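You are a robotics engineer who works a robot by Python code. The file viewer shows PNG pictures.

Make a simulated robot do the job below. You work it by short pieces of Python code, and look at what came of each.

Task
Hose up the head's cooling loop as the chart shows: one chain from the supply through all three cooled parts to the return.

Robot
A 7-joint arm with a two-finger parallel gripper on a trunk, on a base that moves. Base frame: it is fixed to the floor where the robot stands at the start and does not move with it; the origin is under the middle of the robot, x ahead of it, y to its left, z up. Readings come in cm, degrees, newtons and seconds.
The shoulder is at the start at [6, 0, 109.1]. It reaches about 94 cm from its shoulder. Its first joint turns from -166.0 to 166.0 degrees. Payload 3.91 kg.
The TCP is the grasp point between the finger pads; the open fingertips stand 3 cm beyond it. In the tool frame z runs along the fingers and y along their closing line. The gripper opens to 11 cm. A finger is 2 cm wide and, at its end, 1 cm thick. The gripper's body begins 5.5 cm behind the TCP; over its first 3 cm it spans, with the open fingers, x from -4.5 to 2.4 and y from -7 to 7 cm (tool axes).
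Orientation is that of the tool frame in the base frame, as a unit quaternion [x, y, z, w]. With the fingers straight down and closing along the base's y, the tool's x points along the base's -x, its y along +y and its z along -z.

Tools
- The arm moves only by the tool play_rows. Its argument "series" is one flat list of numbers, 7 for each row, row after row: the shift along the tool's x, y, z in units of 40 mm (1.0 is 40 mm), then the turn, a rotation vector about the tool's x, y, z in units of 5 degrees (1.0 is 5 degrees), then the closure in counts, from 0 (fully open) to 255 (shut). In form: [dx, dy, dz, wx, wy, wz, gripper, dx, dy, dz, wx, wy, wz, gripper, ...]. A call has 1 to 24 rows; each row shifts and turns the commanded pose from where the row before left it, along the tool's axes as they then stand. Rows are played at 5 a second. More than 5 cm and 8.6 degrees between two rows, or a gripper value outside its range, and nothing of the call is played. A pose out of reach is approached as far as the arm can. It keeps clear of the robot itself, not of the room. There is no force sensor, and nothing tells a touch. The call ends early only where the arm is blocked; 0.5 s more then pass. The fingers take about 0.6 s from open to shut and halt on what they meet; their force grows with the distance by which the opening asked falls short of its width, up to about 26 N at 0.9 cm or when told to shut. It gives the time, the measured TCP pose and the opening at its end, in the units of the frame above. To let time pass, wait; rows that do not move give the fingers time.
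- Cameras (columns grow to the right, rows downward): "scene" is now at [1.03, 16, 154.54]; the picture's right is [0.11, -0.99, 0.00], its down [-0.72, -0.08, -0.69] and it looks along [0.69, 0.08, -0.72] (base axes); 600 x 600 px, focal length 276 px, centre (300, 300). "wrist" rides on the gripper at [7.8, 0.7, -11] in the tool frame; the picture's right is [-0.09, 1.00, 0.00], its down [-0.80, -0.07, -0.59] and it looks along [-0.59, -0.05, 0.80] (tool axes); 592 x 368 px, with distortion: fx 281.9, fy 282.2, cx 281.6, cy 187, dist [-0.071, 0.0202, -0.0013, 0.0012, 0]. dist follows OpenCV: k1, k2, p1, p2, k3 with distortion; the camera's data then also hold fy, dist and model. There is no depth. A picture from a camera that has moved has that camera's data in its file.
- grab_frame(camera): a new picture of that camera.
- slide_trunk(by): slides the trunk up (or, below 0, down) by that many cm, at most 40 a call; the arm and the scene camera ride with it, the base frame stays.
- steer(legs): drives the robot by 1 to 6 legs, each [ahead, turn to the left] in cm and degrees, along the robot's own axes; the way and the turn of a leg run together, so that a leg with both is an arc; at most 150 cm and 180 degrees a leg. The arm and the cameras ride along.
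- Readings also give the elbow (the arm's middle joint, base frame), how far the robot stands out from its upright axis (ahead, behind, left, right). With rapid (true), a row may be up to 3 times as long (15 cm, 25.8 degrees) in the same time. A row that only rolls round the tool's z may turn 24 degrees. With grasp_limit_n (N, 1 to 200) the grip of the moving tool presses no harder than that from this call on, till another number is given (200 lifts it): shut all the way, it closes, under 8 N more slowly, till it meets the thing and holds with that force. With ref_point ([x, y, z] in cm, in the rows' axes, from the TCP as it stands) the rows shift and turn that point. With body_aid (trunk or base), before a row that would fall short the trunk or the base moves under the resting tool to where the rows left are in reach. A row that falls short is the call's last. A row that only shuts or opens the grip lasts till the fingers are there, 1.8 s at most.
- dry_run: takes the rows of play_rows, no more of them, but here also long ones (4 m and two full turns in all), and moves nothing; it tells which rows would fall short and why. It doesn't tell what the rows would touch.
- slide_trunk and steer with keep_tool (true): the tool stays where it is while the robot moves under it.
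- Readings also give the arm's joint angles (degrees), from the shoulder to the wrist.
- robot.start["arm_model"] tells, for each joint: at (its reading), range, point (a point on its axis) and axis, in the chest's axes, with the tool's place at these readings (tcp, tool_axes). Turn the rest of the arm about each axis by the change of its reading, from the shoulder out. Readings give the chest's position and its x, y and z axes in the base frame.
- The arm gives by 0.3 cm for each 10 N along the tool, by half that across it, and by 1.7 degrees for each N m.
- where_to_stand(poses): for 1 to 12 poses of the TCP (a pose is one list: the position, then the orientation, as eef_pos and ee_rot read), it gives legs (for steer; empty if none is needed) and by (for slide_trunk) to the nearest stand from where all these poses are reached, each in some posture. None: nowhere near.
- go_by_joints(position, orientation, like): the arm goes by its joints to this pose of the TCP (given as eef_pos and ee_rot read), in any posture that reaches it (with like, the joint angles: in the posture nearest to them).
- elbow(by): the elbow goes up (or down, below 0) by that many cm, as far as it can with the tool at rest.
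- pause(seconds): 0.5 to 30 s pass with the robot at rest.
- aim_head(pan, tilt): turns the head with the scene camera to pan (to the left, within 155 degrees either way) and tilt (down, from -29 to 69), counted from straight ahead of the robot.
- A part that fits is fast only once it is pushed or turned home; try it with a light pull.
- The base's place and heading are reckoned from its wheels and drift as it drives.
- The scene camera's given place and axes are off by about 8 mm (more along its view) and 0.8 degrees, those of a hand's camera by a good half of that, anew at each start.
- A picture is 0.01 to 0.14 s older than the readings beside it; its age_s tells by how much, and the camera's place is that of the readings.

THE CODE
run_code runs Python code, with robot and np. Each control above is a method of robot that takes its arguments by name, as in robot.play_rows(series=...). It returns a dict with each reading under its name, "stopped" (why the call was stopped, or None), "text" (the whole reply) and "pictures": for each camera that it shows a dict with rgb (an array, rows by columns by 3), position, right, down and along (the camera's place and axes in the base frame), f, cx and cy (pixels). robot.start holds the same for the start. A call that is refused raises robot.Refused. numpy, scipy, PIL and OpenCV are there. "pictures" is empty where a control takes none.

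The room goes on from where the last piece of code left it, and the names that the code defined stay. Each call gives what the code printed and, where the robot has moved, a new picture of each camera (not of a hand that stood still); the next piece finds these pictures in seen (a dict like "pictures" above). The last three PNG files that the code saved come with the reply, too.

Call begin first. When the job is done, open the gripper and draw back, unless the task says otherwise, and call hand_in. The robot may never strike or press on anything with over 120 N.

Request:
begin()

```text
The code runs in /workdir/runs/start0.
time: 0.0
eef_pos: [31.56, -17.29, 110.72]
ee_rot: [-0.001, 1.0, -0.001, 0.0]
opening: 11.0
joint angles: [11.2, -6.9, -21.5, 129.6, -3.0, 56.8, -30.8]
elbow: [4.7, -1.04, 147.23]
trunk travel left (down, up): [-53.6, 7.4]
robot x, y, heading: [-0.38, 0.05, 0.2]
stands out: [37.2, 25.0, 25.8, 25.8]
chest position: [-0.1, -0.04, 109.13]
chest axes: [[1.0, 0.0, 0.0], [0.0, 1.0, 0.0], [0.0, 0.0, 1.0]]
head pan, tilt: [6.5, 46.4]
at 0 s; pictures: scene, wrist
```

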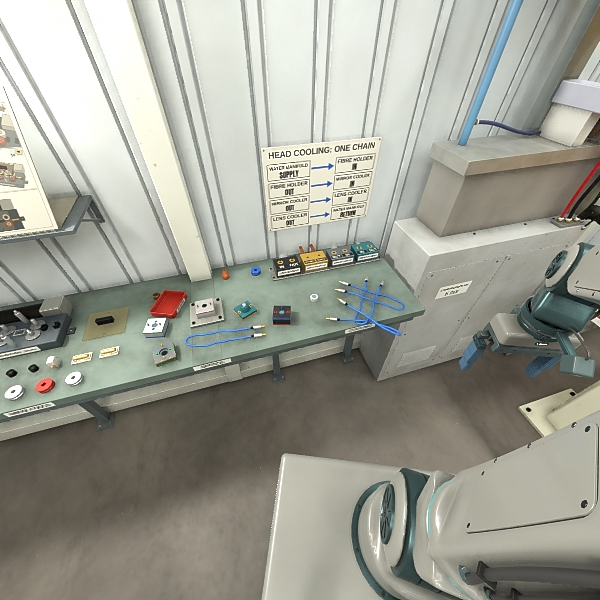

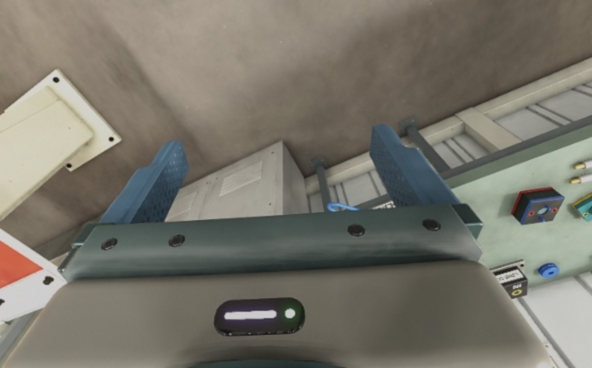

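```python
import cv2, json
from PIL import Image
s=robot.start
print(s.keys())
print(s['arm_model'])
for k,v in s['pictures'].items():
    print(k,{a:b for a,b in v.items() if a!='rgb'})
im=s['pictures']['scene']['rgb']
def crop(im,x0,y0,x1,y1,sc,name):
    c=cv2.resize(im[y0:y1,x0:x1],None,fx=sc,fy=sc,interpolation=cv2.INTER_CUBIC)
    Image.fromarray(c).save(name)
crop(im,240,125,440,355,5,'a.png')
crop(im,130,250,430,390,4,'b.png')
```

```text
dict_keys(['stopped', 'text', 'time', 'eef_pos', 'ee_rot', 'opening', 'joint angles', 'elbow', 'trunk travel left (down, up)', 'robot x, y, heading', 'stands out', 'chest position', 'chest axes', 'head pan, tilt', 'pictures', 'arm_model'])
{'at': [11.17, -6.87, -21.46, 129.64, -3.0, 56.79, -30.84], 'range': [[-164.0, 164.0], [-84.0, 118.0], [-147.0, 147.0], [2.0, 147.0], [-164.0, 164.0], [-115.0, 115.0], [-172.0, 172.0]], 'point': [[6.0, 0.0, -15.99], [6.0, 0.0, 0.01], [4.66, 0.26, 11.32], [4.7, -1.16, 38.15], [14.42, -7.19, 35.18], [31.52, -17.4, 22.14], [31.52, -17.4, 15.14]], 'axis': [[0.0, 0.0, -1.0], [0.1938, 0.981, 0.0], [-0.1173, 0.0231, 0.9928], [0.5366, 0.8427, 0.0438], [0.7183, -0.429, -0.5477], [0.5127, 0.8585, 0.0], [0.0, 0.0, -1.0]], 'slides': [False, False, False, False, False, False, False], 'tcp': [31.52, -17.4, 1.64], 'tool_axes': [[-1.0, 0.0001, 0.0], [0.0001, 1.0, 0.0], [0.0, 0.0, -1.0]]}
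scene {'position': array([  1.03,  16.  , 154.54]), 'right': array([ 0.1128, -0.9936,  0.    ]), 'down': array([-0.7192, -0.0817, -0.69  ]), 'along': array([ 0.6856,  0.0778, -0.7238]), 'f': 275.8, 'cx': 300.0, 'cy': 300.0, 'age_s': 0.025}
wrist {'position': array([ 23.65, -16.53, 121.63]), 'right': array([ 0.0885,  0.9961, -0.    ]), 'down': array([ 0.8006, -0.0712,  0.5949]), 'along': array([ 0.5926, -0.0527, -0.8038]), 'f': 281.9, 'cx': 281.6, 'cy': 187.0, 'fy': 282.2, 'dist': array([-0.071 ,  0.0202, -0.0013,  0.0012,  0.    ]), 'model': 'radial', 'age_s': 0.024}
at 0 s; pictures: a.png, b.png
```

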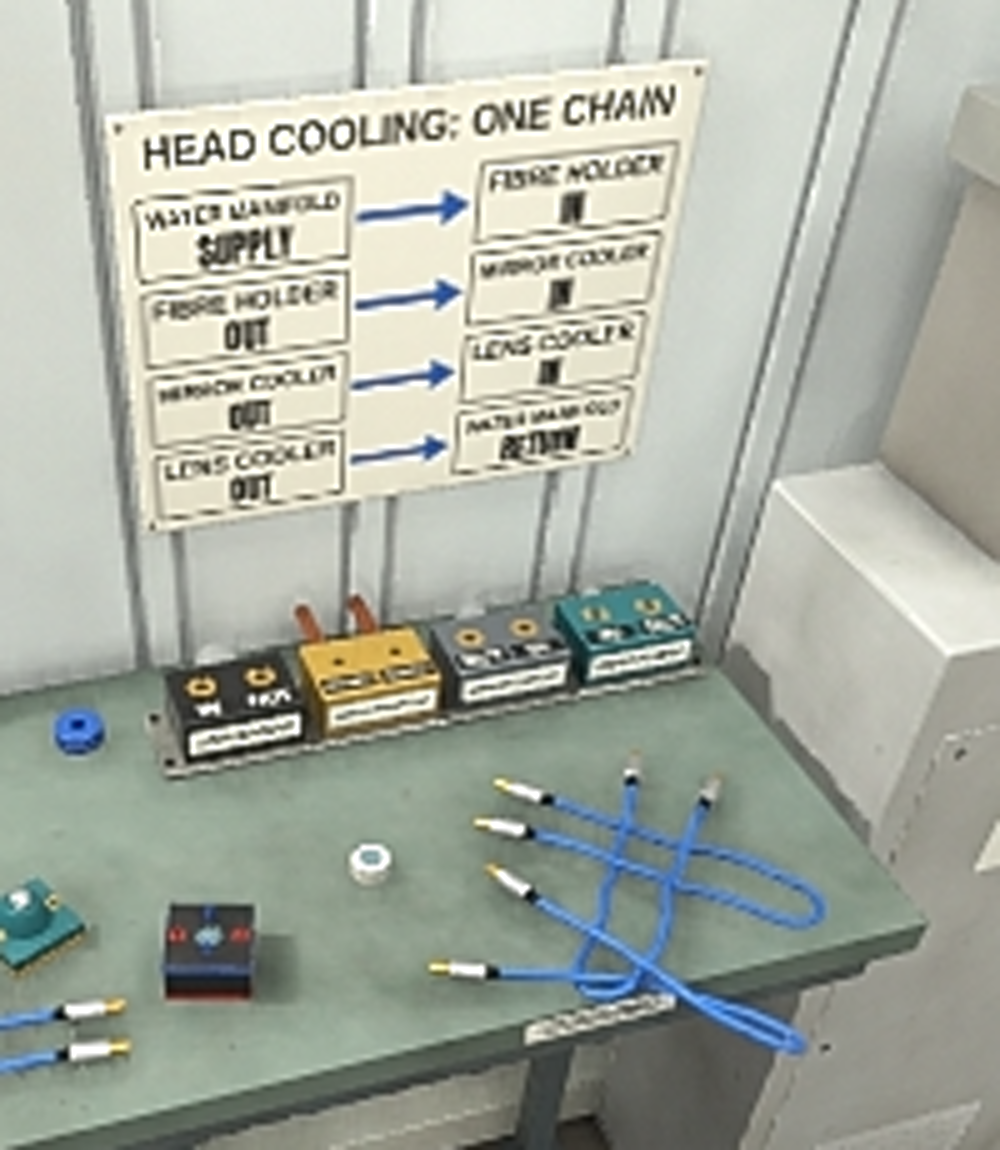

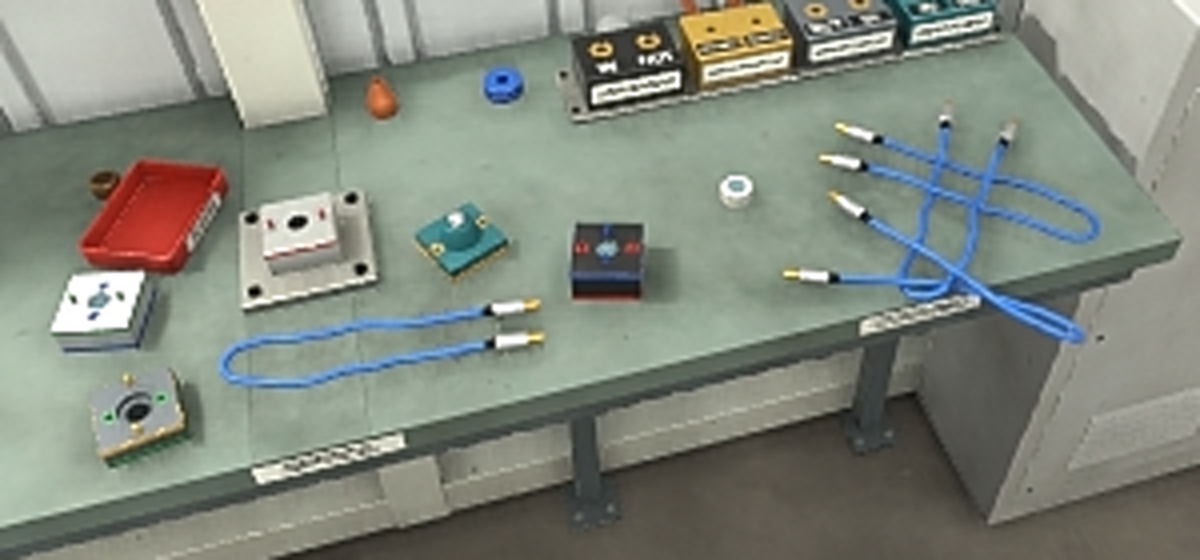

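```python
from scipy.spatial.transform import Rotation as Rot
np.set_printoptions(precision=2,suppress=True)
def ray(p,u,v):
    if 'dist' in p:
        K=np.array([[p['f'],0,p['cx']],[0,p['fy'],p['cy']],[0,0,1]])
        x,y=cv2.undistortPointsIter(np.array([[[u,v]]],float),K,np.array(p['dist']),None,None,(3,50,1e-9))[0,0]
    else:
        x=(u-p['cx'])/p['f'];y=(v-p['cy'])/p['f']
    d=x*p['right']+y*p['down']+p['along']
    return np.array(p['position'],float),d/np.linalg.norm(d)
def proj(p,X):
    X=np.atleast_2d(np.array(X,float))-p['position']
    c=np.stack([X@p['right'],X@p['down'],X@p['along']],1)
    if 'dist' in p:
        K=np.array([[p['f'],0,p['cx']],[0,p['fy'],p['cy']],[0,0,1]])
        r=cv2.projectPoints(c,np.zeros(3),np.zeros(3),K,np.array(p['dist']))[0][:,0]
    else:
        r=np.stack([p['cx']+p['f']*c[:,0]/c[:,2],p['cy']+p['f']*c[:,1]/c[:,2]],1)
    return r.squeeze()
def atz(p,u,v,z):
    o,d=ray(p,u,v);return o+d*(z-o[2])/d[2]
def tri(obs):
    A=np.zeros((3,3));b=np.zeros(3)
    for p,u,v in obs:
        o,d=ray(p,u,v);M=np.eye(3)-np.outer(d,d);A+=M;b+=M@o
    X=np.linalg.solve(A,b)
    return X,[np.round(proj(p,X)-[u,v],1) for p,u,v in obs]
S=s['pictures']['scene'];W=s['pictures']['wrist']
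print(tri([(S,256,271),(W,548,270)]))
print(tri([(S,282,312),(W,543,211)]))
for z in (70,75,80):
  print(z,[atz(S,u,v,z) for u,v in [(424,310),(130,380),(383,257),(130,285),(0,413)]])
```

```text
(array([84.77, 43.62, 81.08]), [array([-0. ,  0.2]), array([-0. ,  0.3])])
(array([61.34, 28.99, 84.13]), [array([-0. ,  0.3]), array([-0. ,  0.5])])
70 [array([ 81.21, -25.99,  70.  ]), array([38.31, 76.99, 70.  ]), array([115.13, -12.6 ,  70.  ]), array([ 81.74, 101.58,  70.  ]), array([ 23.56, 110.5 ,  70.  ])]
75 [array([ 76.47, -23.5 ,  75.  ]), array([36.11, 73.38, 75.  ]), array([108.38, -10.91,  75.  ]), array([76.97, 96.52, 75.  ]), array([ 22.23, 104.91,  75.  ])]
80 [array([ 71.73, -21.02,  80.  ]), array([33.9 , 69.77, 80.  ]), array([101.63,  -9.22,  80.  ]), array([72.19, 91.45, 80.  ]), array([20.89, 99.32, 80.  ])]
at 0 s; pictures: none, as the robot has not moved
```

```python
th=np.radians(22.6)
U=np.array([np.cos(th),np.sin(th),0]);V=np.array([-np.sin(th),np.cos(th),0]);Z=np.array([0,0,1.])
def b(X): return np.array([X@U,X@V,X[2]])
for n,u,v,z in [('blk in',280,262,84),('blk out',292,260,84),('teal out',370,246,84),('p1',345,283,80),('p2',341,290,80),('p3',342,301,80),('p4',333,319,80),('p5',366,279,80),('p6',382,283,80),('L1',258,327,80),('L2',258,335,80),('cube',282,320,80),('white',314,298,80),('corner',424,310,80),('cab',377,381,0),('cab2',393,220,100),('foot',520,410,0)]:
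    print(n,b(atz(S,u,v,z)))
r=robot.aim_head(pan=-50,tilt=45); print(r['text'])
p=robot.grab_frame(camera='scene')['pictures']['scene'];Image.fromarray(p['rgb']).save('a.png')
r=robot.aim_head(pan=70,tilt=45)
p=robot.grab_frame(camera='scene')['pictures']['scene'];Image.fromarray(p['rgb']).save('b.png')
r=robot.aim_head(pan=15,tilt=50)
```

```text
blk in [94.48 -2.42 84.  ]
blk out [94.38 -7.44 84.  ]
teal out [ 94.39 -42.52  84.  ]
p1 [ 79.36 -25.1   80.  ]
p2 [ 76.09 -22.08  80.  ]
p3 [ 70.53 -20.23  80.  ]
p4 [ 63.32 -13.91  80.  ]
p5 [ 79.21 -34.13  80.  ]
p6 [ 75.28 -39.2   80.  ]
L1 [67.11 11.96 80.  ]
L2 [63.77 12.55 80.  ]
cube [67.84  3.36 80.  ]
white [ 74.9  -10.71  80.  ]
corner [ 58.14 -46.97  80.  ]
cab [ 70.67 -52.49   0.  ]
cab2 [ 87.39 -45.39 100.  ]
foot [  32.47 -121.41    0.  ]
time: 1.7
eef_pos: [31.56, -17.3, 110.72]
ee_rot: [-0.001, 1.0, -0.001, 0.0]
opening: 11.0
joint angles: [11.2, -6.9, -21.5, 129.6, -3.0, 56.8, -30.8]
elbow: [4.7, -1.04, 147.23]
trunk travel left (down, up): [-53.6, 7.4]
robot x, y, heading: [-0.38, 0.05, 0.2]
stands out: [37.2, 25.0, 25.8, 25.8]
chest position: [-0.1, -0.04, 109.13]
chest axes: [[1.0, 0.0, 0.0], [0.0, 1.0, 0.0], [0.0, 0.0, 1.0]]
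head pan, tilt: [-50.0, 45.1]
at 6 s; pictures: scene, wrist, a.png, b.png
```

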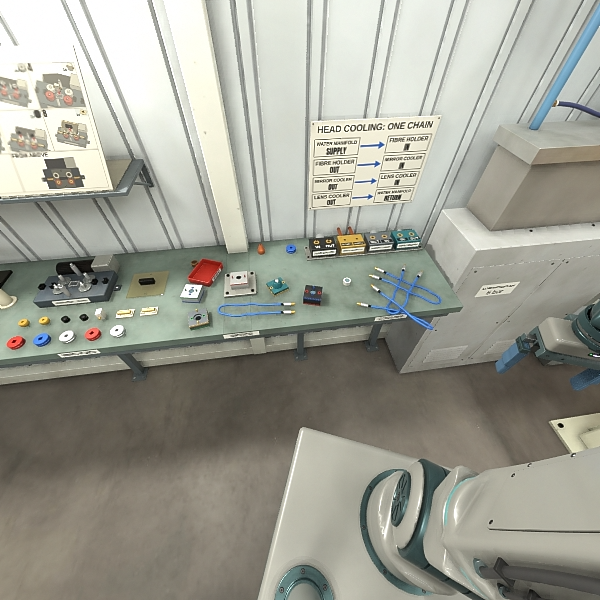

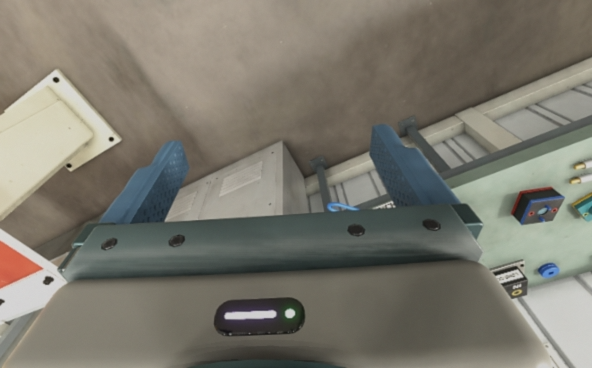

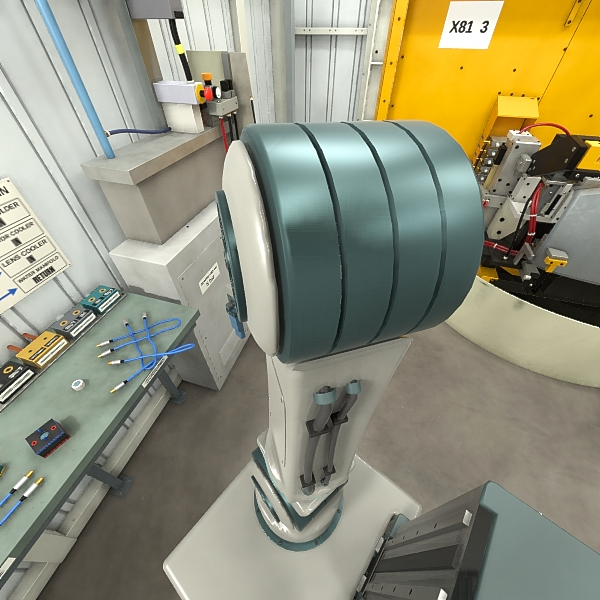

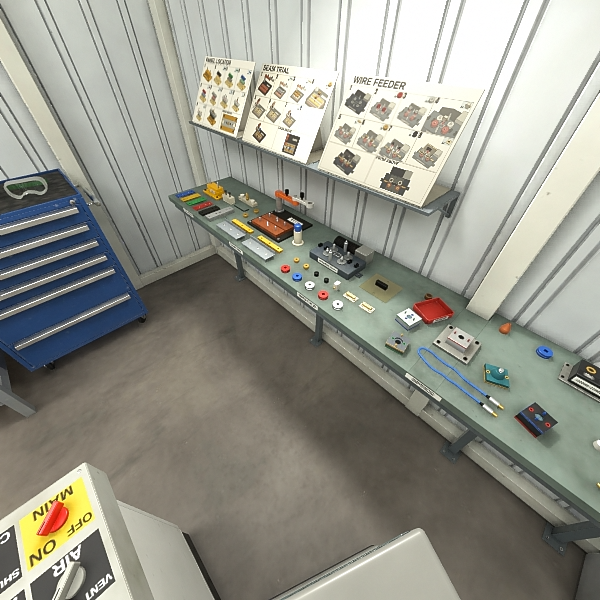

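```python
r=robot.aim_head(pan=130,tilt=60)
p=robot.grab_frame(camera='scene')['pictures']['scene'];Image.fromarray(p['rgb']).save('a.png');PB=p
print({a:b_ for a,b_ in p.items() if a!='rgb'})
r=robot.aim_head(pan=-140,tilt=55)
p=robot.grab_frame(camera='scene')['pictures']['scene'];Image.fromarray(p['rgb']).save('b.png')
r=robot.aim_head(pan=15,tilt=50)
```

```text
{'position': array([-12.26,  20.52, 152.63]), 'right': array([0.77, 0.64, 0.  ]), 'down': array([ 0.56, -0.66, -0.5 ]), 'along': array([-0.32,  0.38, -0.87]), 'f': 275.8, 'cx': 300.0, 'cy': 300.0, 'age_s': 0.026}
at 15 s; pictures: scene, wrist, a.png, b.png
```

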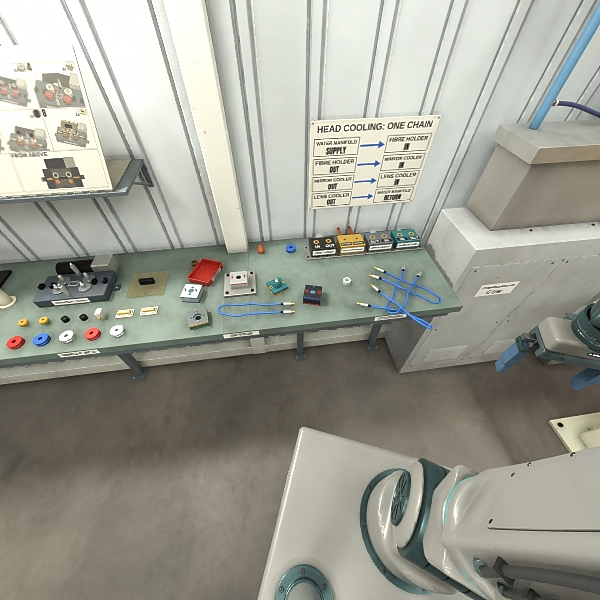

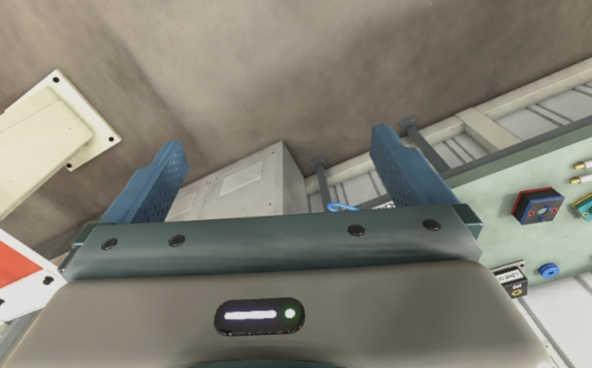

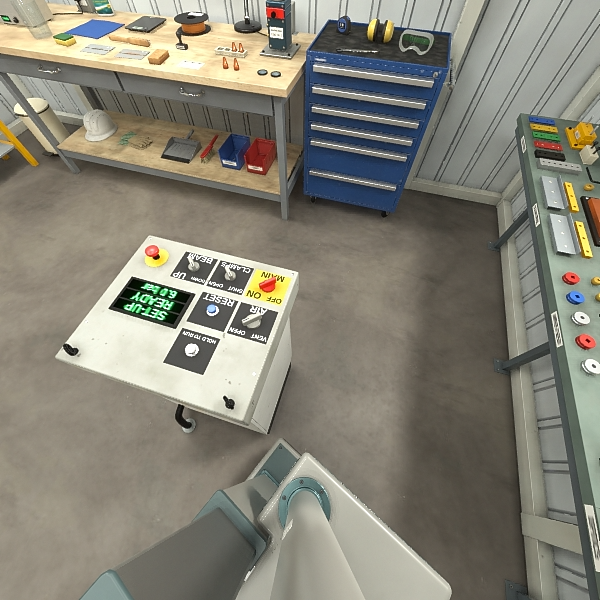

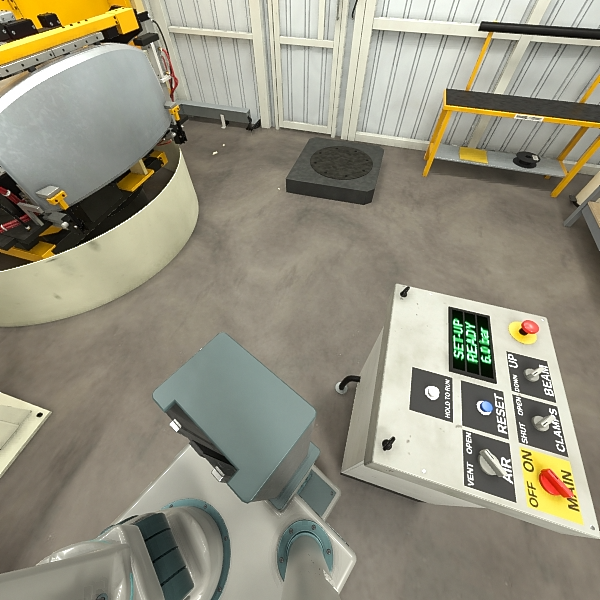

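```python
print(atz(PB,268,433,0),atz(PB,250,425,95),atz(PB,250,425,105))
r=robot.steer(legs=[[10,0],[0,-25],[14,0],[0,47.4]]);print(r['text'])
r=robot.aim_head(pan=-10,tilt=48)
```

```text
[-31.8   18.96   0.  ] [-23.23  18.73  95.  ] [-21.32  19.04 105.  ]
time: 20.5
eef_pos: [58.68, -9.34, 110.74]
ee_rot: [-0.202, 0.979, 0.0, 0.0]
opening: 11.0
joint angles: [11.2, -6.8, -21.4, 129.7, -3.0, 56.7, -30.8]
elbow: [27.58, -5.1, 147.3]
trunk travel left (down, up): [-53.6, 7.4]
robot x, y, heading: [22.79, -5.45, 23.3]
stands out: [37.2, 25.4, 26.2, 25.8]
chest position: [22.97, -5.84, 109.14]
chest axes: [[0.9178, 0.3969, 0.0], [-0.3969, 0.9178, 0.0001], [0.0001, 0.0, 1.0]]
head pan, tilt: [15.0, 50.1]
at 22 s; pictures: scene, wrist
```

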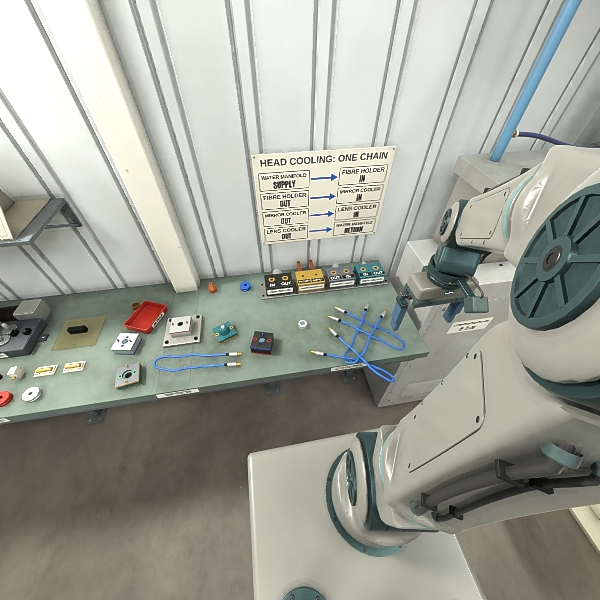

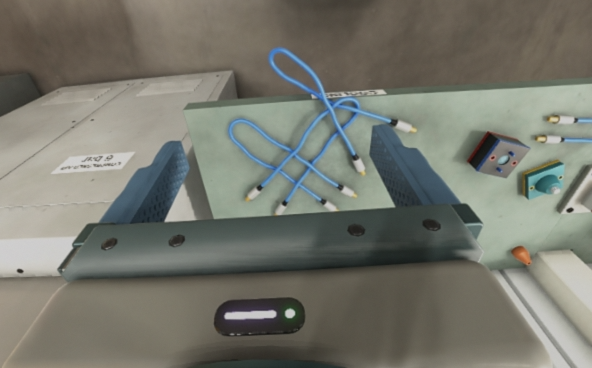

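```python
S2=seen['scene'];W2=seen['wrist']
crop(S2['rgb'],240,140,440,390,4,'a.png')
for n,a,c in [('blk in',(280,262.5),(271.5,279.5)),('teal out',(369.5,246),(377,269)),('blue',(256,270),(245,286)),('chart TR',(381.5,137.5),(396,146.5)),('chart TL',(261.5,148.5),(251,154.5)),('chart BR',(367,216),(381,232)),('corner',(424.5,310),(430,351))]:
    X,e=tri([(S,*a),(S2,*c)]);print(n,b(X),e)
print(b(tri([(S2,430,351),(W2,184,109)])[0]))
print(b(tri([(S2,311,352),(W2,417,131)])[0]))
```

```text
blk in [92.35 -2.01 85.44] [array([0.1, 0. ]), array([-0. , -0.1])]
teal out [ 92.3  -41.4   85.33] [array([0.9, 0.6]), array([-0.9, -0.8])]
blue [92.37  7.76 83.75] [array([0.2, 0.2]), array([-0.2, -0.2])]
chart TR [103.66 -43.52 123.62] [array([-0., -0.]), array([0., 0.])]
chart TL [101.44  -0.22 124.6 ] [array([-0.1, -0.3]), array([0.1, 0.3])]
chart BR [116.31 -51.97  84.56] [array([0.9, 0.7]), array([-0.9, -0.9])]
corner [ 59.59 -49.28  77.58] [array([0.6, 0.2]), array([-0.6, -0.3])]
[ 55.91 -45.08  84.4 ]
[ 62.83 -11.02  81.76]
at 22 s; pictures: a.png
```

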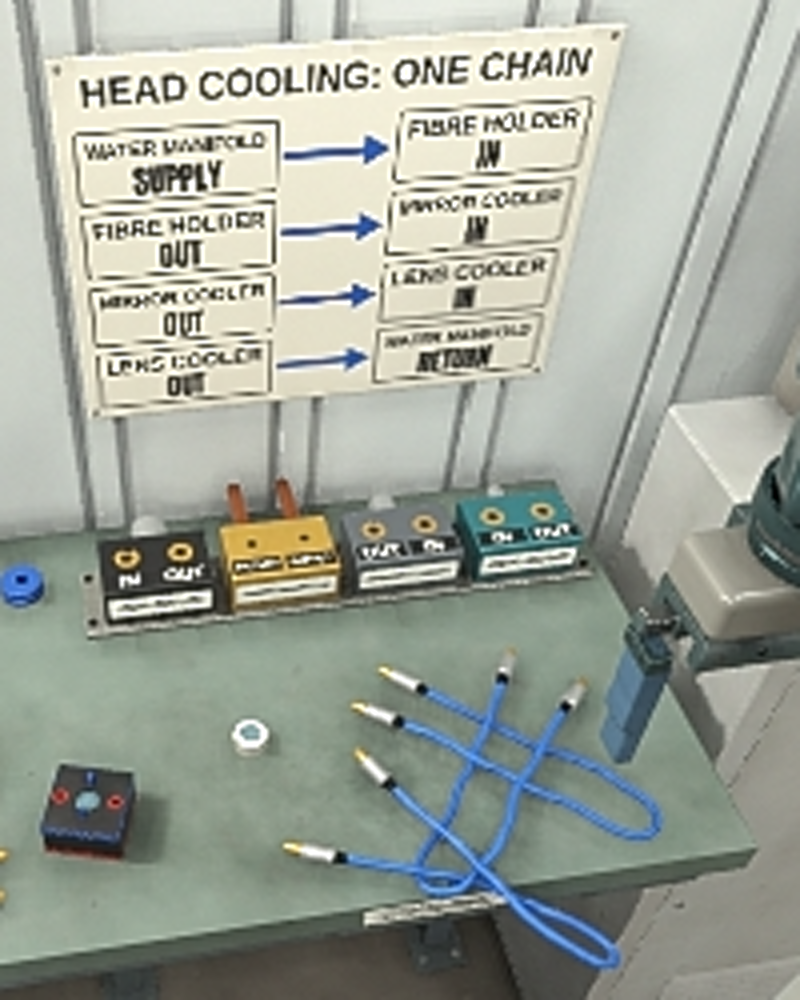

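```python
RB=np.stack([U,V,Z],1)  # bench -> base
st={}
def upd(r):
    st['r']=r
    st['p']=RB.T@np.array(r['eef_pos']);st['R']=RB.T@Rot.from_quat(r['ee_rot']).as_matrix()
    st['q']=np.array(r['joint angles']);st['open']=r['opening']
    if r.get('stopped'): print('STOPPED',r['stopped'])
    return r
st['g']=0
def ori(yaw,tilt,roll=0):
    R0=np.diag([-1.,1,-1])
    return Rot.from_euler('z',yaw,degrees=True).as_matrix()@Rot.from_euler('y',-tilt,degrees=True).as_matrix()@R0@Rot.from_euler('z',roll,degrees=True).as_matrix()
def rows_to(p0,R0,p1,R1,g,step=2.5,astep=6):
    w=Rot.from_matrix(R0.T@R1).as_rotvec()
    n=int(max(1,np.ceil(np.linalg.norm(p1-p0)/step),np.ceil(np.degrees(np.linalg.norm(w))/astep)))
    out=[]
    for i in range(n):
        Ri=R0@Rot.from_rotvec(w*i/n).as_matrix()
        out.append(list(Ri.T@(p1-p0)/n/4)+list(np.degrees(w)/n/5)+[g])
    return out
def play(rows,**kw):
    for i in range(0,len(rows),24):
        r=upd(robot.play_rows(series=[float(x) for row in rows[i:i+24] for x in row],**kw))
        if r['stopped']: return r
    return r
def go(p,R=None,g=None,step=2.5,astep=6,**kw):
    if g is not None: st['g']=g
    if R is None: R=st['R']
    p=np.array(p,float)
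    r=play(rows_to(st['p'],st['R'],p,R,st['g'],step,astep),**kw)
    print('go',p,'err',st['p']-p,'rot',np.degrees(Rot.from_matrix(st['R']@R.T).as_rotvec()),'q',st['q'],'open',st['open'])
    return r
def dry(path):
    p0,R0=st['p'],st['R'];rows=[]
    for p,R in path:
        p=np.array(p,float);rows+=rows_to(p0,R0,p,R,st['g'],1000,170);p0,R0=p,R
    r=robot.dry_run(series=[float(x) for row in rows for x in row]);print(r['text']);return r
def tob(p):
    q=dict(p)
    for k in ('position','right','down','along'): q[k]=RB.T@np.array(p[k])
    return q
def snap(cam='wrist'):
    r=robot.grab_frame(camera=cam);q=tob(r['pictures'][cam]);q['tp']=st['p'].copy();q['tR']=st['R'].copy();return q
def show(p,name,box=None,sc=2,flip=False):
    im=p['rgb']
    if box: im=im[box[1]:box[3],box[0]:box[2]]
    c=cv2.resize(im,None,fx=sc,fy=sc,interpolation=cv2.INTER_CUBIC)
    if flip:c=c[::-1,::-1]
    Image.fromarray(c).save(name)
upd(robot.pause(seconds=0.5));print(st['p'],st['R'])
dry([((75,-22,105),ori(0,0))])
go((75,-22,105),ori(0,0))
```

```text
[ 50.58 -31.16 110.74] [[-1.   -0.01  0.  ]
 [-0.01  1.    0.  ]
 [ 0.    0.   -1.  ]]
every row is in reach
go [ 75. -22. 105.] err [ 0.21  0.02 -0.02] rot [0.04 0.22 0.36] q [  1.1  25.9 -11.2  98.2   5.7  56.7 -13.9] open 11.0
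at 25 s; pictures: scene, wrist
```

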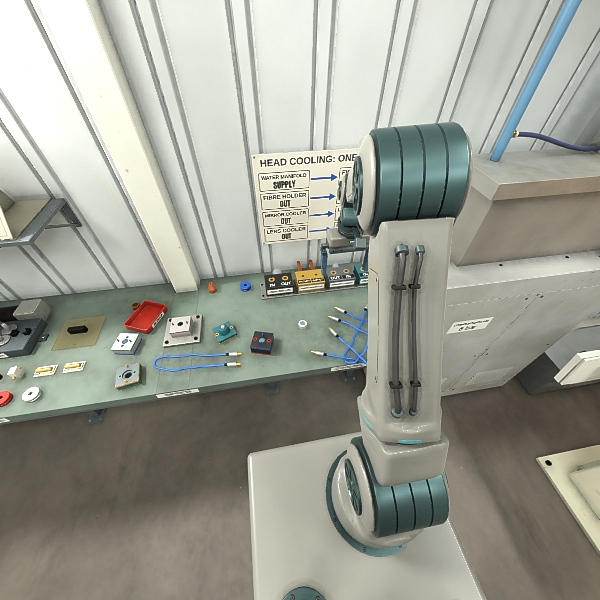

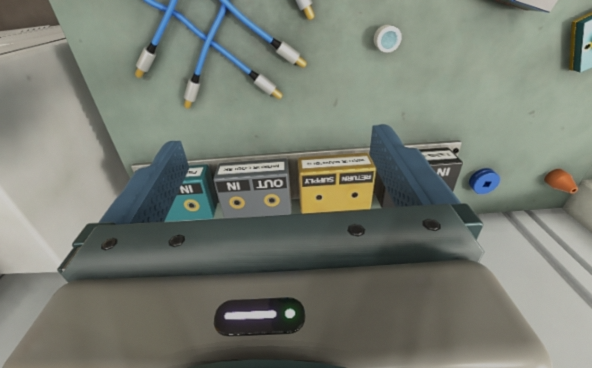

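```python
views=[snap()]
for v in (-33,-22,-10):
    go((85,v,96),ori(0,30));views.append(snap())
for i,n in zip((1,2,3),'abc'): show(views[i],n+'.png',(100,0,500,220),3,True)
```

```text
go [ 85. -33.  96.] err [-0.45 -0.08  0.01] rot [-0.19 -0.33 -0.31] q [ 26.8  38.    7.   99.2  23.2  15.7 -42.3] open 11.0
go [ 85. -22.  96.] err [0.4  0.04 0.07] rot [ 0.39  0.04 -0.41] q [  9.3  35.3  -0.5 103.8  23.2  12.2 -29.9] open 11.0
go [ 85. -10.  96.] err [-0.08 -0.   -0.23] rot [-0.09  0.22  0.18] q [-14.   35.2 -12.7 106.   23.   10.6 -15.5] open 11.0
at 30 s; pictures: scene, wrist, a.png, b.png, c.png
```

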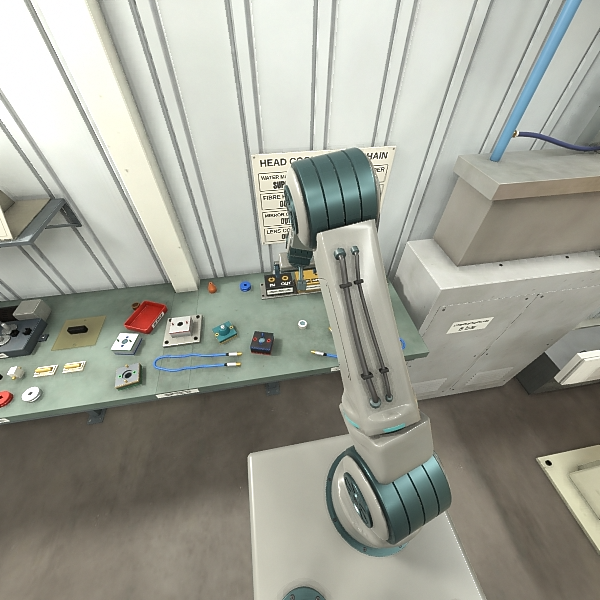

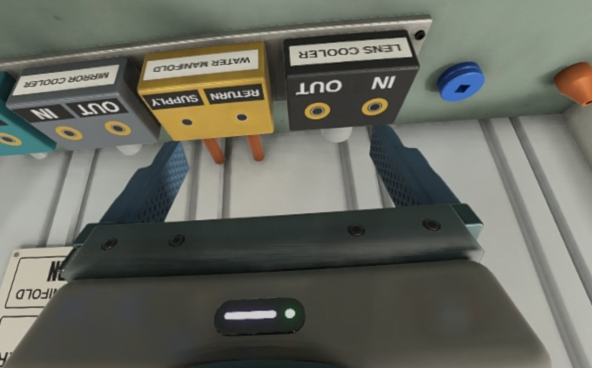

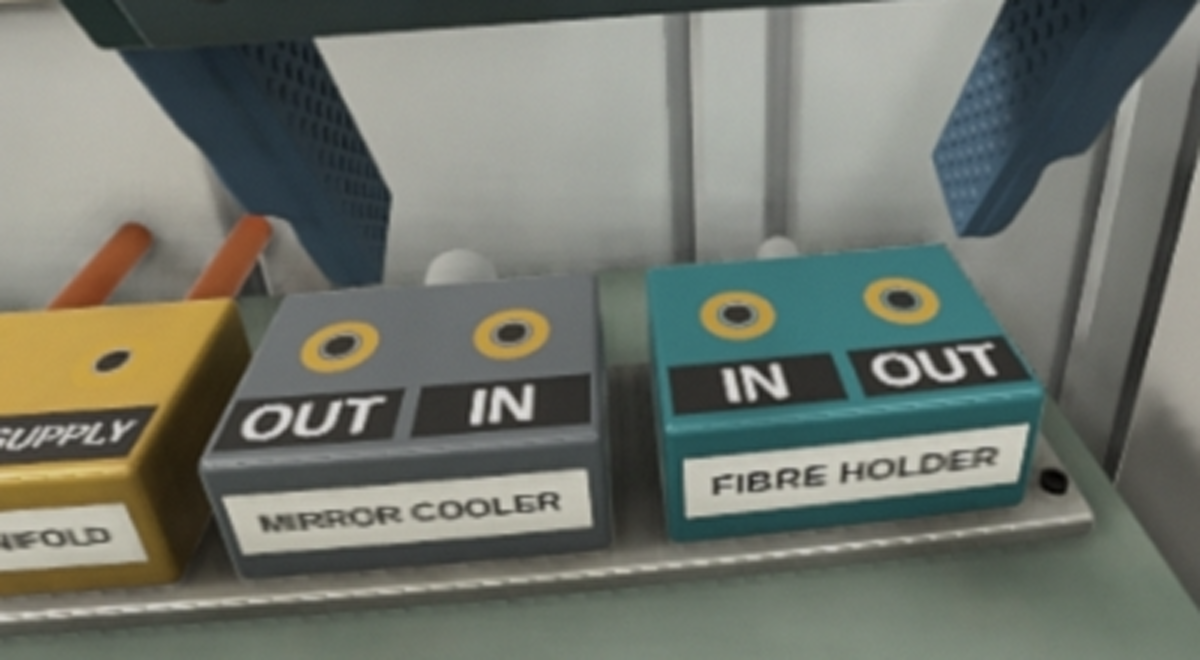

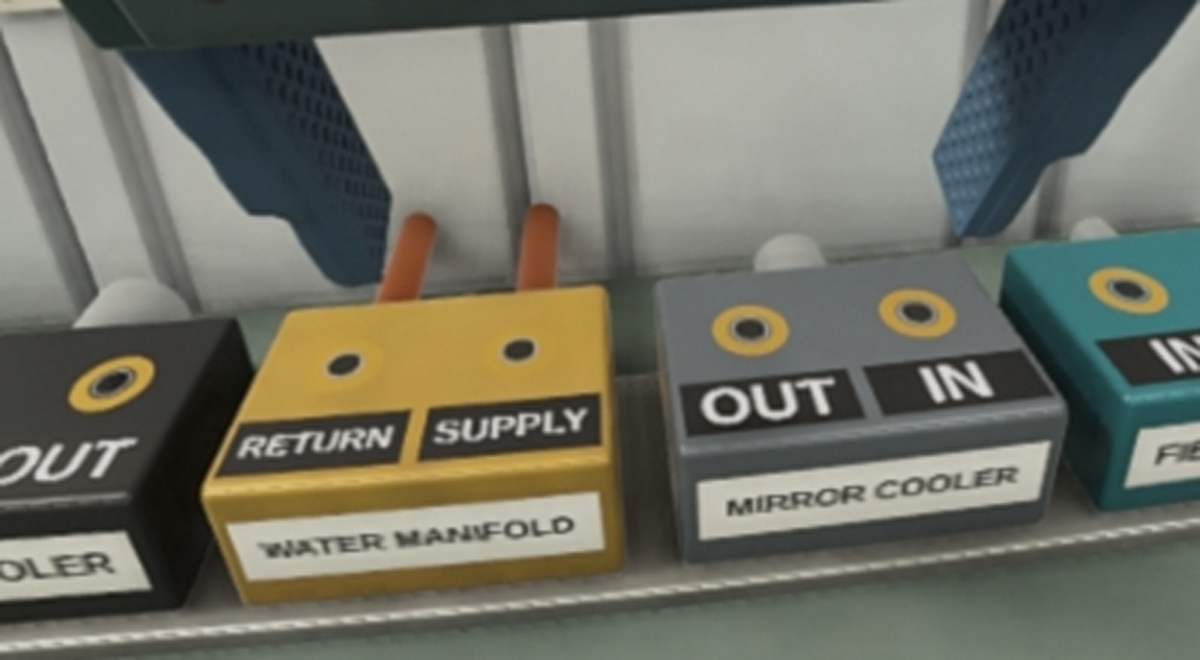

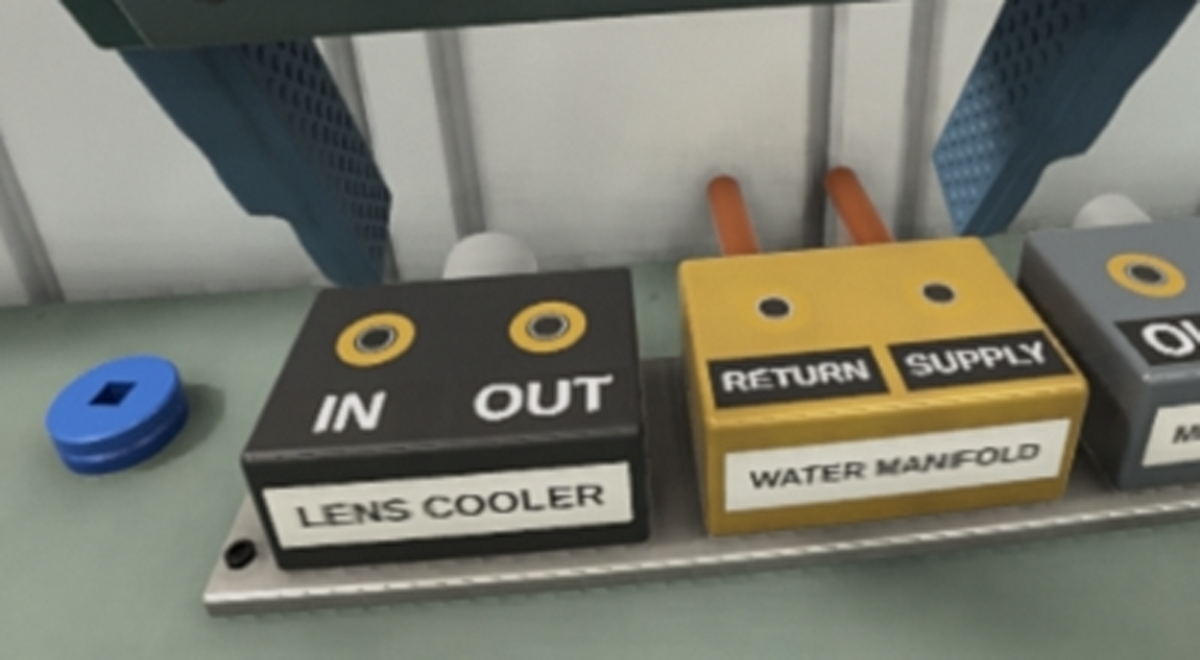

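```python
def rep(tag=''):
    print(tag,np.round(st['p'],3),np.degrees(Rot.from_matrix(st['R']@ori(0,30).T).as_rotvec()),st['q'],st['r']['time'],st['r']['chest position'])
np.set_printoptions(precision=3,suppress=True)
rep()
play([[0,0,0,0,0,0,0]]*2);rep('zero')
play([[0,0,0,0,0,0,0]]*2);rep('zero')
upd(robot.pause(seconds=1));rep('pause')
for i in range(3):
    play([[0,0.025,0,0,0,0,0]]);rep('+y 1mm')
for i in range(3):
    play([[0,-0.025,0,0,0,0,0]]);rep('-y 1mm')
for i in range(3):
    play([list(st['R'].T@np.array([.1,0,0])/4)+[0,0,0,0]]);rep('+u 1mm')
for i in range(3):
    play([list(st['R'].T@np.array([-.1,0,0])/4)+[0,0,0,0]]);rep('-u 1mm')
```

```text
[ 84.917 -10.001  95.77 ] [-0.09   0.215  0.182] [-14.   35.2 -12.7 106.   23.   10.6 -15.5] 29.6 [22.99, -5.86, 109.14]
zero [84.697 -9.931 95.84 ] [-0.09   0.215  0.182] [-14.   35.2 -12.7 105.9  23.   10.6 -15.4] 30.2 [22.96, -5.82, 109.14]
zero [84.693 -9.941 95.84 ] [-0.09   0.215  0.182] [-14.   35.2 -12.7 105.9  23.   10.6 -15.4] 30.7 [22.97, -5.82, 109.14]
pause [84.697 -9.931 95.84 ] [-0.09   0.215  0.182] [-14.   35.2 -12.7 105.9  23.   10.6 -15.4] 31.7 [22.96, -5.82, 109.14]
+y 1mm [84.697 -9.931 95.84 ] [-0.09   0.215  0.182] [-14.   35.2 -12.7 105.9  23.   10.6 -15.4] 32.0 [22.96, -5.82, 109.14]
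+y 1mm [84.726 -9.759 95.82 ] [-0.09   0.215  0.182] [-14.2  35.2 -12.8 105.9  23.   10.6 -15.3] 32.7 [22.96, -5.81, 109.14]
+y 1mm [84.813 -9.524 95.87 ] [-0.09   0.215  0.182] [-14.5  35.3 -13.1 105.6  23.   10.9 -15.1] 33.2 [22.96, -5.81, 109.14]
-y 1mm [84.836 -9.805 95.82 ] [-0.09   0.215  0.182] [-14.1  35.2 -12.8 105.7  22.9  10.8 -15.3] 33.7 [22.97, -5.84, 109.14]
-y 1mm [84.755 -9.923 95.92 ] [-0.09   0.215  0.182] [-13.9  35.2 -12.7 105.7  22.9  10.7 -15.4] 34.1 [22.97, -5.83, 109.14]
-y 1mm [ 84.635 -10.133  95.85 ] [-0.09   0.215  0.182] [-13.8  35.1 -12.6 106.   22.9  10.6 -15.6] 34.6 [22.96, -5.83, 109.14]
+u 1mm [ 84.971 -10.002  95.9  ] [-0.09   0.215  0.182] [-13.7  35.2 -12.6 105.8  22.9  10.7 -15.5] 35.0 [22.97, -5.82, 109.14]
+u 1mm [ 85.017 -10.021  95.98 ] [-0.09   0.215  0.182] [-13.8  35.2 -12.7 105.5  22.9  11.  -15.5] 35.5 [22.97, -5.82, 109.14]
+u 1mm [ 85.132 -10.058  95.9  ] [-0.09   0.215  0.182] [-13.5  35.4 -12.6 105.3  22.9  11.  -15.6] 36.2 [22.96, -5.84, 109.14]
-u 1mm [85.14 -9.91 95.85] [-0.09   0.215  0.182] [-13.7  35.5 -12.6 105.4  22.9  10.8 -15.5] 36.7 [22.96, -5.81, 109.14]
-u 1mm [84.892 -9.958 96.03 ] [-0.09   0.215  0.182] [-13.7  35.1 -12.6 105.7  22.8  10.9 -15.5] 37.1 [22.95, -5.84, 109.14]
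-u 1mm [ 84.807 -10.161  95.92 ] [-0.09   0.215  0.182] [-13.5  35.1 -12.4 105.9  22.9  10.6 -15.7] 37.6 [22.97, -5.83, 109.14]
at 38 s; pictures: scene, wrist
```

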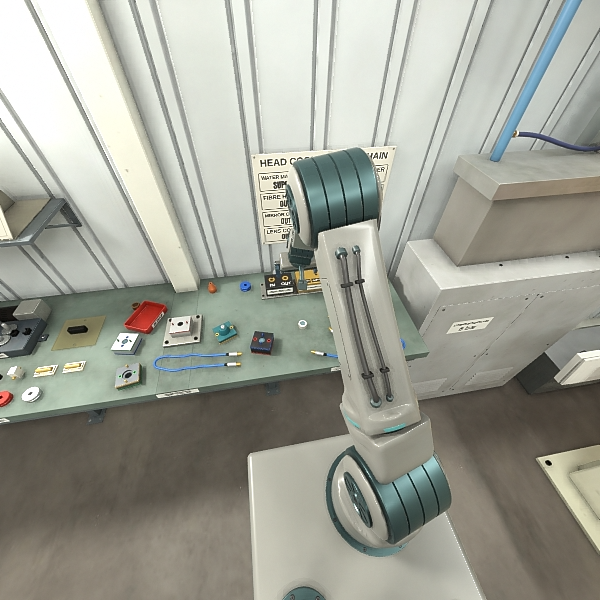

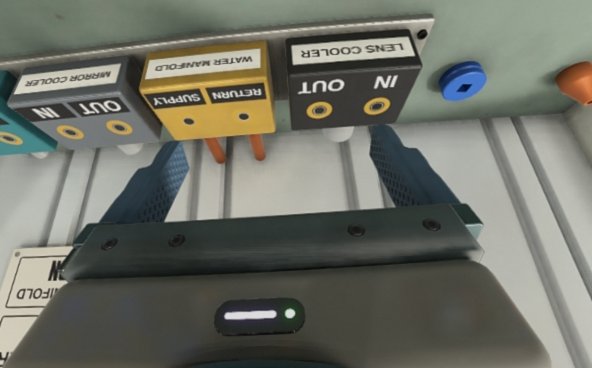

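```python
st['cp']=np.array([84.8,-10.02,95.88]);st['cR']=st['R'].copy()
log=[]
def play(rows,**kw):
    for i in range(0,len(rows),24):
        ch=rows[i:i+24]
        r=upd(robot.play_rows(series=[float(x) for row in ch for x in row],**kw))
        for row in ch:
            st['cp']=st['cp']+st['cR']@np.array(row[:3])*4
            st['cR']=st['cR']@Rot.from_rotvec(np.radians(np.array(row[3:6])*5)).as_matrix()
        if r['stopped']:
            print(r['text']);st['cp']=st['p'].copy();st['cR']=st['R'].copy();st['stop']=True
            return r
    st['stop']=False
    log.append((st['cp'].copy(),st['cR'].copy(),st['p'].copy(),st['R'].copy()))
    return r
def go(p,R=None,g=None,step=2.5,astep=6,settle=1,quiet=False,**kw):
    if g is not None: st['g']=g
    if R is None: R=st['cR']
    p=np.array(p,float)
    r=play(rows_to(st['cp'],st['cR'],p,R,st['g'],step,astep)+[[0]*6+[st['g']]]*settle,**kw)
    if not quiet: print('go',np.round(p,2),'err',np.round(st['p']-p,2),'rot',np.round(np.degrees(Rot.from_matrix(st['R']@R.T).as_rotvec()),2),'q',st['q'],'open',st['open'],'chz',r['chest position'][2])
    if r['stopped']: raise RuntimeError('stopped')
    return r
def snap(cam='wrist'):
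    r=robot.grab_frame(camera=cam);q=tob(r['pictures'][cam]);q['tp']=st['p'].copy();q['tR']=st['R'].copy();q['cp']=st['cp'].copy();q['cR']=st['cR'].copy();q['q']=st['q'].copy();return q
views=[]
for p,R in [((87,-8,95),ori(0,30)),((87,-12,96),ori(30,15)),((87,-15,97),ori(-30,15)),((90,-20,98),ori(0,0)),((88,-22,93),ori(0,40)),((80,-22,100),ori(0,20)),((87,-28,96),ori(30,20)),((87,-32,96),ori(-25,20)),((89,-35,94),ori(0,25)),((86,-30,104),ori(0,-5))]:
    go(p,R,settle=2);views.append(snap())
def sheet(vs,name,cols=2,h=220,sc=1):
    ims=[v['rgb'][:h][::-1,::-1] for v in vs]
    while len(ims)%cols: ims.append(np.zeros_like(ims[0]))
    im=np.vstack([np.hstack(ims[i:i+cols]) for i in range(0,len(ims),cols)])
    Image.fromarray(cv2.resize(im,None,fx=sc,fy=sc,interpolation=cv2.INTER_CUBIC)).save(name)
sheet(views,'a.png')
```

```text
go [87. -8. 95.] err [ 0.12 -0.09  0.  ] rot [-0.4  -0.2   0.12] q [-16.5  38.9 -14.3 101.   23.   11.8 -13.1] open 11.0 chz 109.14
go [ 87. -12.  96.] err [-0.16 -0.06  0.05] rot [-0.32 -0.37  0.16] q [ -1.4  41.2  -4.   88.4  16.2  38.3 -42.4] open 11.0 chz 109.17
go [ 87. -15.  97.] err [ 0.11 -0.17  0.11] rot [-0.03 -0.21 -0.11] q [-20.6  44.3 -30.1  87.4  20.   40.5  17.5] open 11.0 chz 109.17
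go [ 90. -20.  98.] err [ 0.33 -0.06  0.16] rot [-0.04 -0.22  0.13] q [ -3.2  52.7 -18.2  63.   15.7  66.3 -13.8] open 11.0 chz 109.17
go [ 88. -22.  93.] err [ 0.2  -0.15  0.22] rot [-0.42 -0.26 -0.01] q [ 21.4  41.7  15.5 104.6  25.9  -5.5 -39.4] open 11.0 chz 109.17
go [ 80. -22. 100.] err [-0.06 -0.19  0.2 ] rot [-0.13 -0.28 -0.25] q [ -2.   28.2 -15.4 106.8  22.6  27.4 -28. ] open 11.0 chz 109.11
go [ 87. -28.  96.] err [-0.07 -0.08 -0.04] rot [-0.21 -0.05 -0.08] q [ 18.4  43.5   0.6  84.8  22.   39.9 -62.8] open 11.0 chz 109.11
go [ 87. -32.  96.] err [ 0.24 -0.21  0.14] rot [ 0.09 -0.1  -0.26] q [ -1.4  45.1 -26.3  87.1  27.   33.2  -9.1] open 11.0 chz 109.14
go [ 89. -35.  94.] err [ 0.06 -0.16  0.19] rot [-0.15 -0.43  0.08] q [ 17.5  46.6  -6.2  84.   28.1  28.1 -42.5] open 11.0 chz 109.14
go [ 86. -30. 104.] err [ 0.19 -0.14  0.18] rot [-0.29 -0.03  0.03] q [  5.4  48.7 -19.2  60.8  12.9  77.2 -21.6] open 11.0 chz 109.14
at 56 s; pictures: scene, wrist, a.png
```

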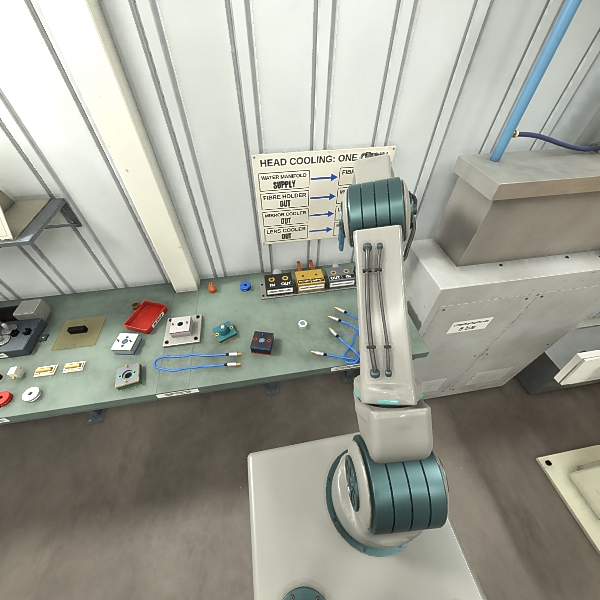

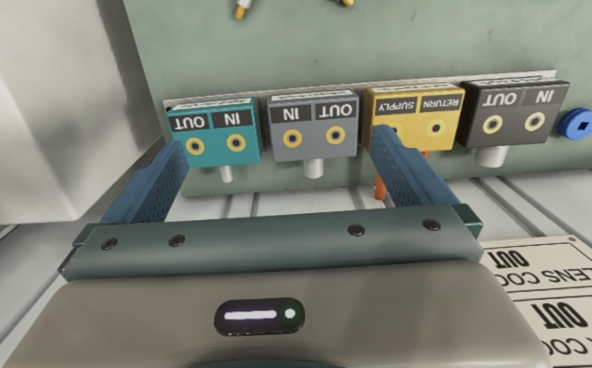

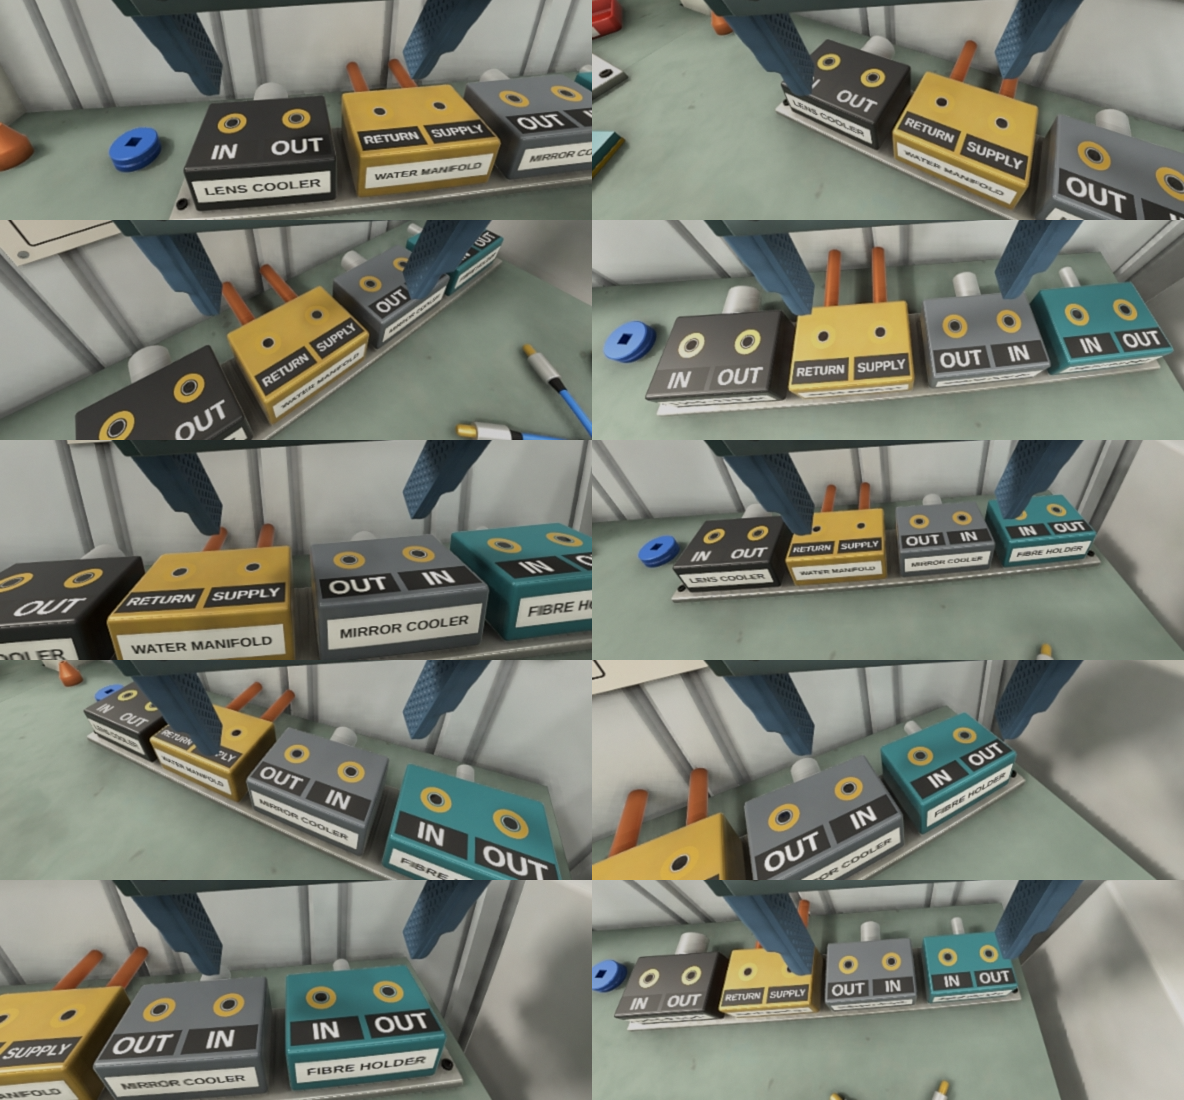

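```python
from scipy.optimize import least_squares
from scipy import ndimage as ndi
# nominal hand-eye
def camR(p): return np.stack([p['right'],p['down'],p['along']],1)
HR=np.mean([v['tR'].T@camR(v) for v in views],0);HR=Rot.from_matrix(HR).as_matrix()
Ht=np.mean([v['tR'].T@(v['position']-v['tp']) for v in views],0)
print(HR,Ht,np.std([v['tR'].T@(v['position']-v['tp']) for v in views],0))
def sh(i,x,y): # sheet coords -> (view, u, v)
    return (views[i],591-(x-592*(i%2)),219-(y-220*(i//2)))
ini={0:[sh(0,232,122),sh(1,829,61),sh(2,121,427),sh(3,691,344),sh(9,649,978)],
     7:[sh(3,1129,309),sh(6,511,823),sh(7,964,735),sh(8,388,991),sh(9,989,953)],
     3:[sh(0,440,105),sh(1,1002,123),sh(2,316,315),sh(3,880,332),sh(4,253,567),sh(7,681,862)]}
for k,o in ini.items(): print(k,tri(o))
```

```text
[[-0.088 -0.801 -0.592]
 [ 0.996 -0.071 -0.052]
 [-0.001 -0.594  0.804]] [  7.828   0.746 -11.063] [0.129 0.051 0.077]
0 (array([91.178, -2.543, 86.585]), [array([-3.2, -1.9]), array([-0.2, -2.7]), array([3.2, 2.1]), array([ 1.2, -0.3]), array([1.9, 0.9])])
7 (array([ 90.826, -40.227,  87.091]), [array([ 1.2, -0.1]), array([-3.9, -3.9]), array([-0.1,  2.6]), array([1.8, 0. ]), array([ 1.3, -0.4])])
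3 (array([ 91.246, -18.242,  86.551]), [array([-1.2, -1. ]), array([-2.9, -2.5]), array([0.2, 2.5]), array([1.3, 1.7]), array([ 0.4, -5.4]), array([6.4, 0.1])])
at 56 s; pictures: none, as the robot has not moved
```

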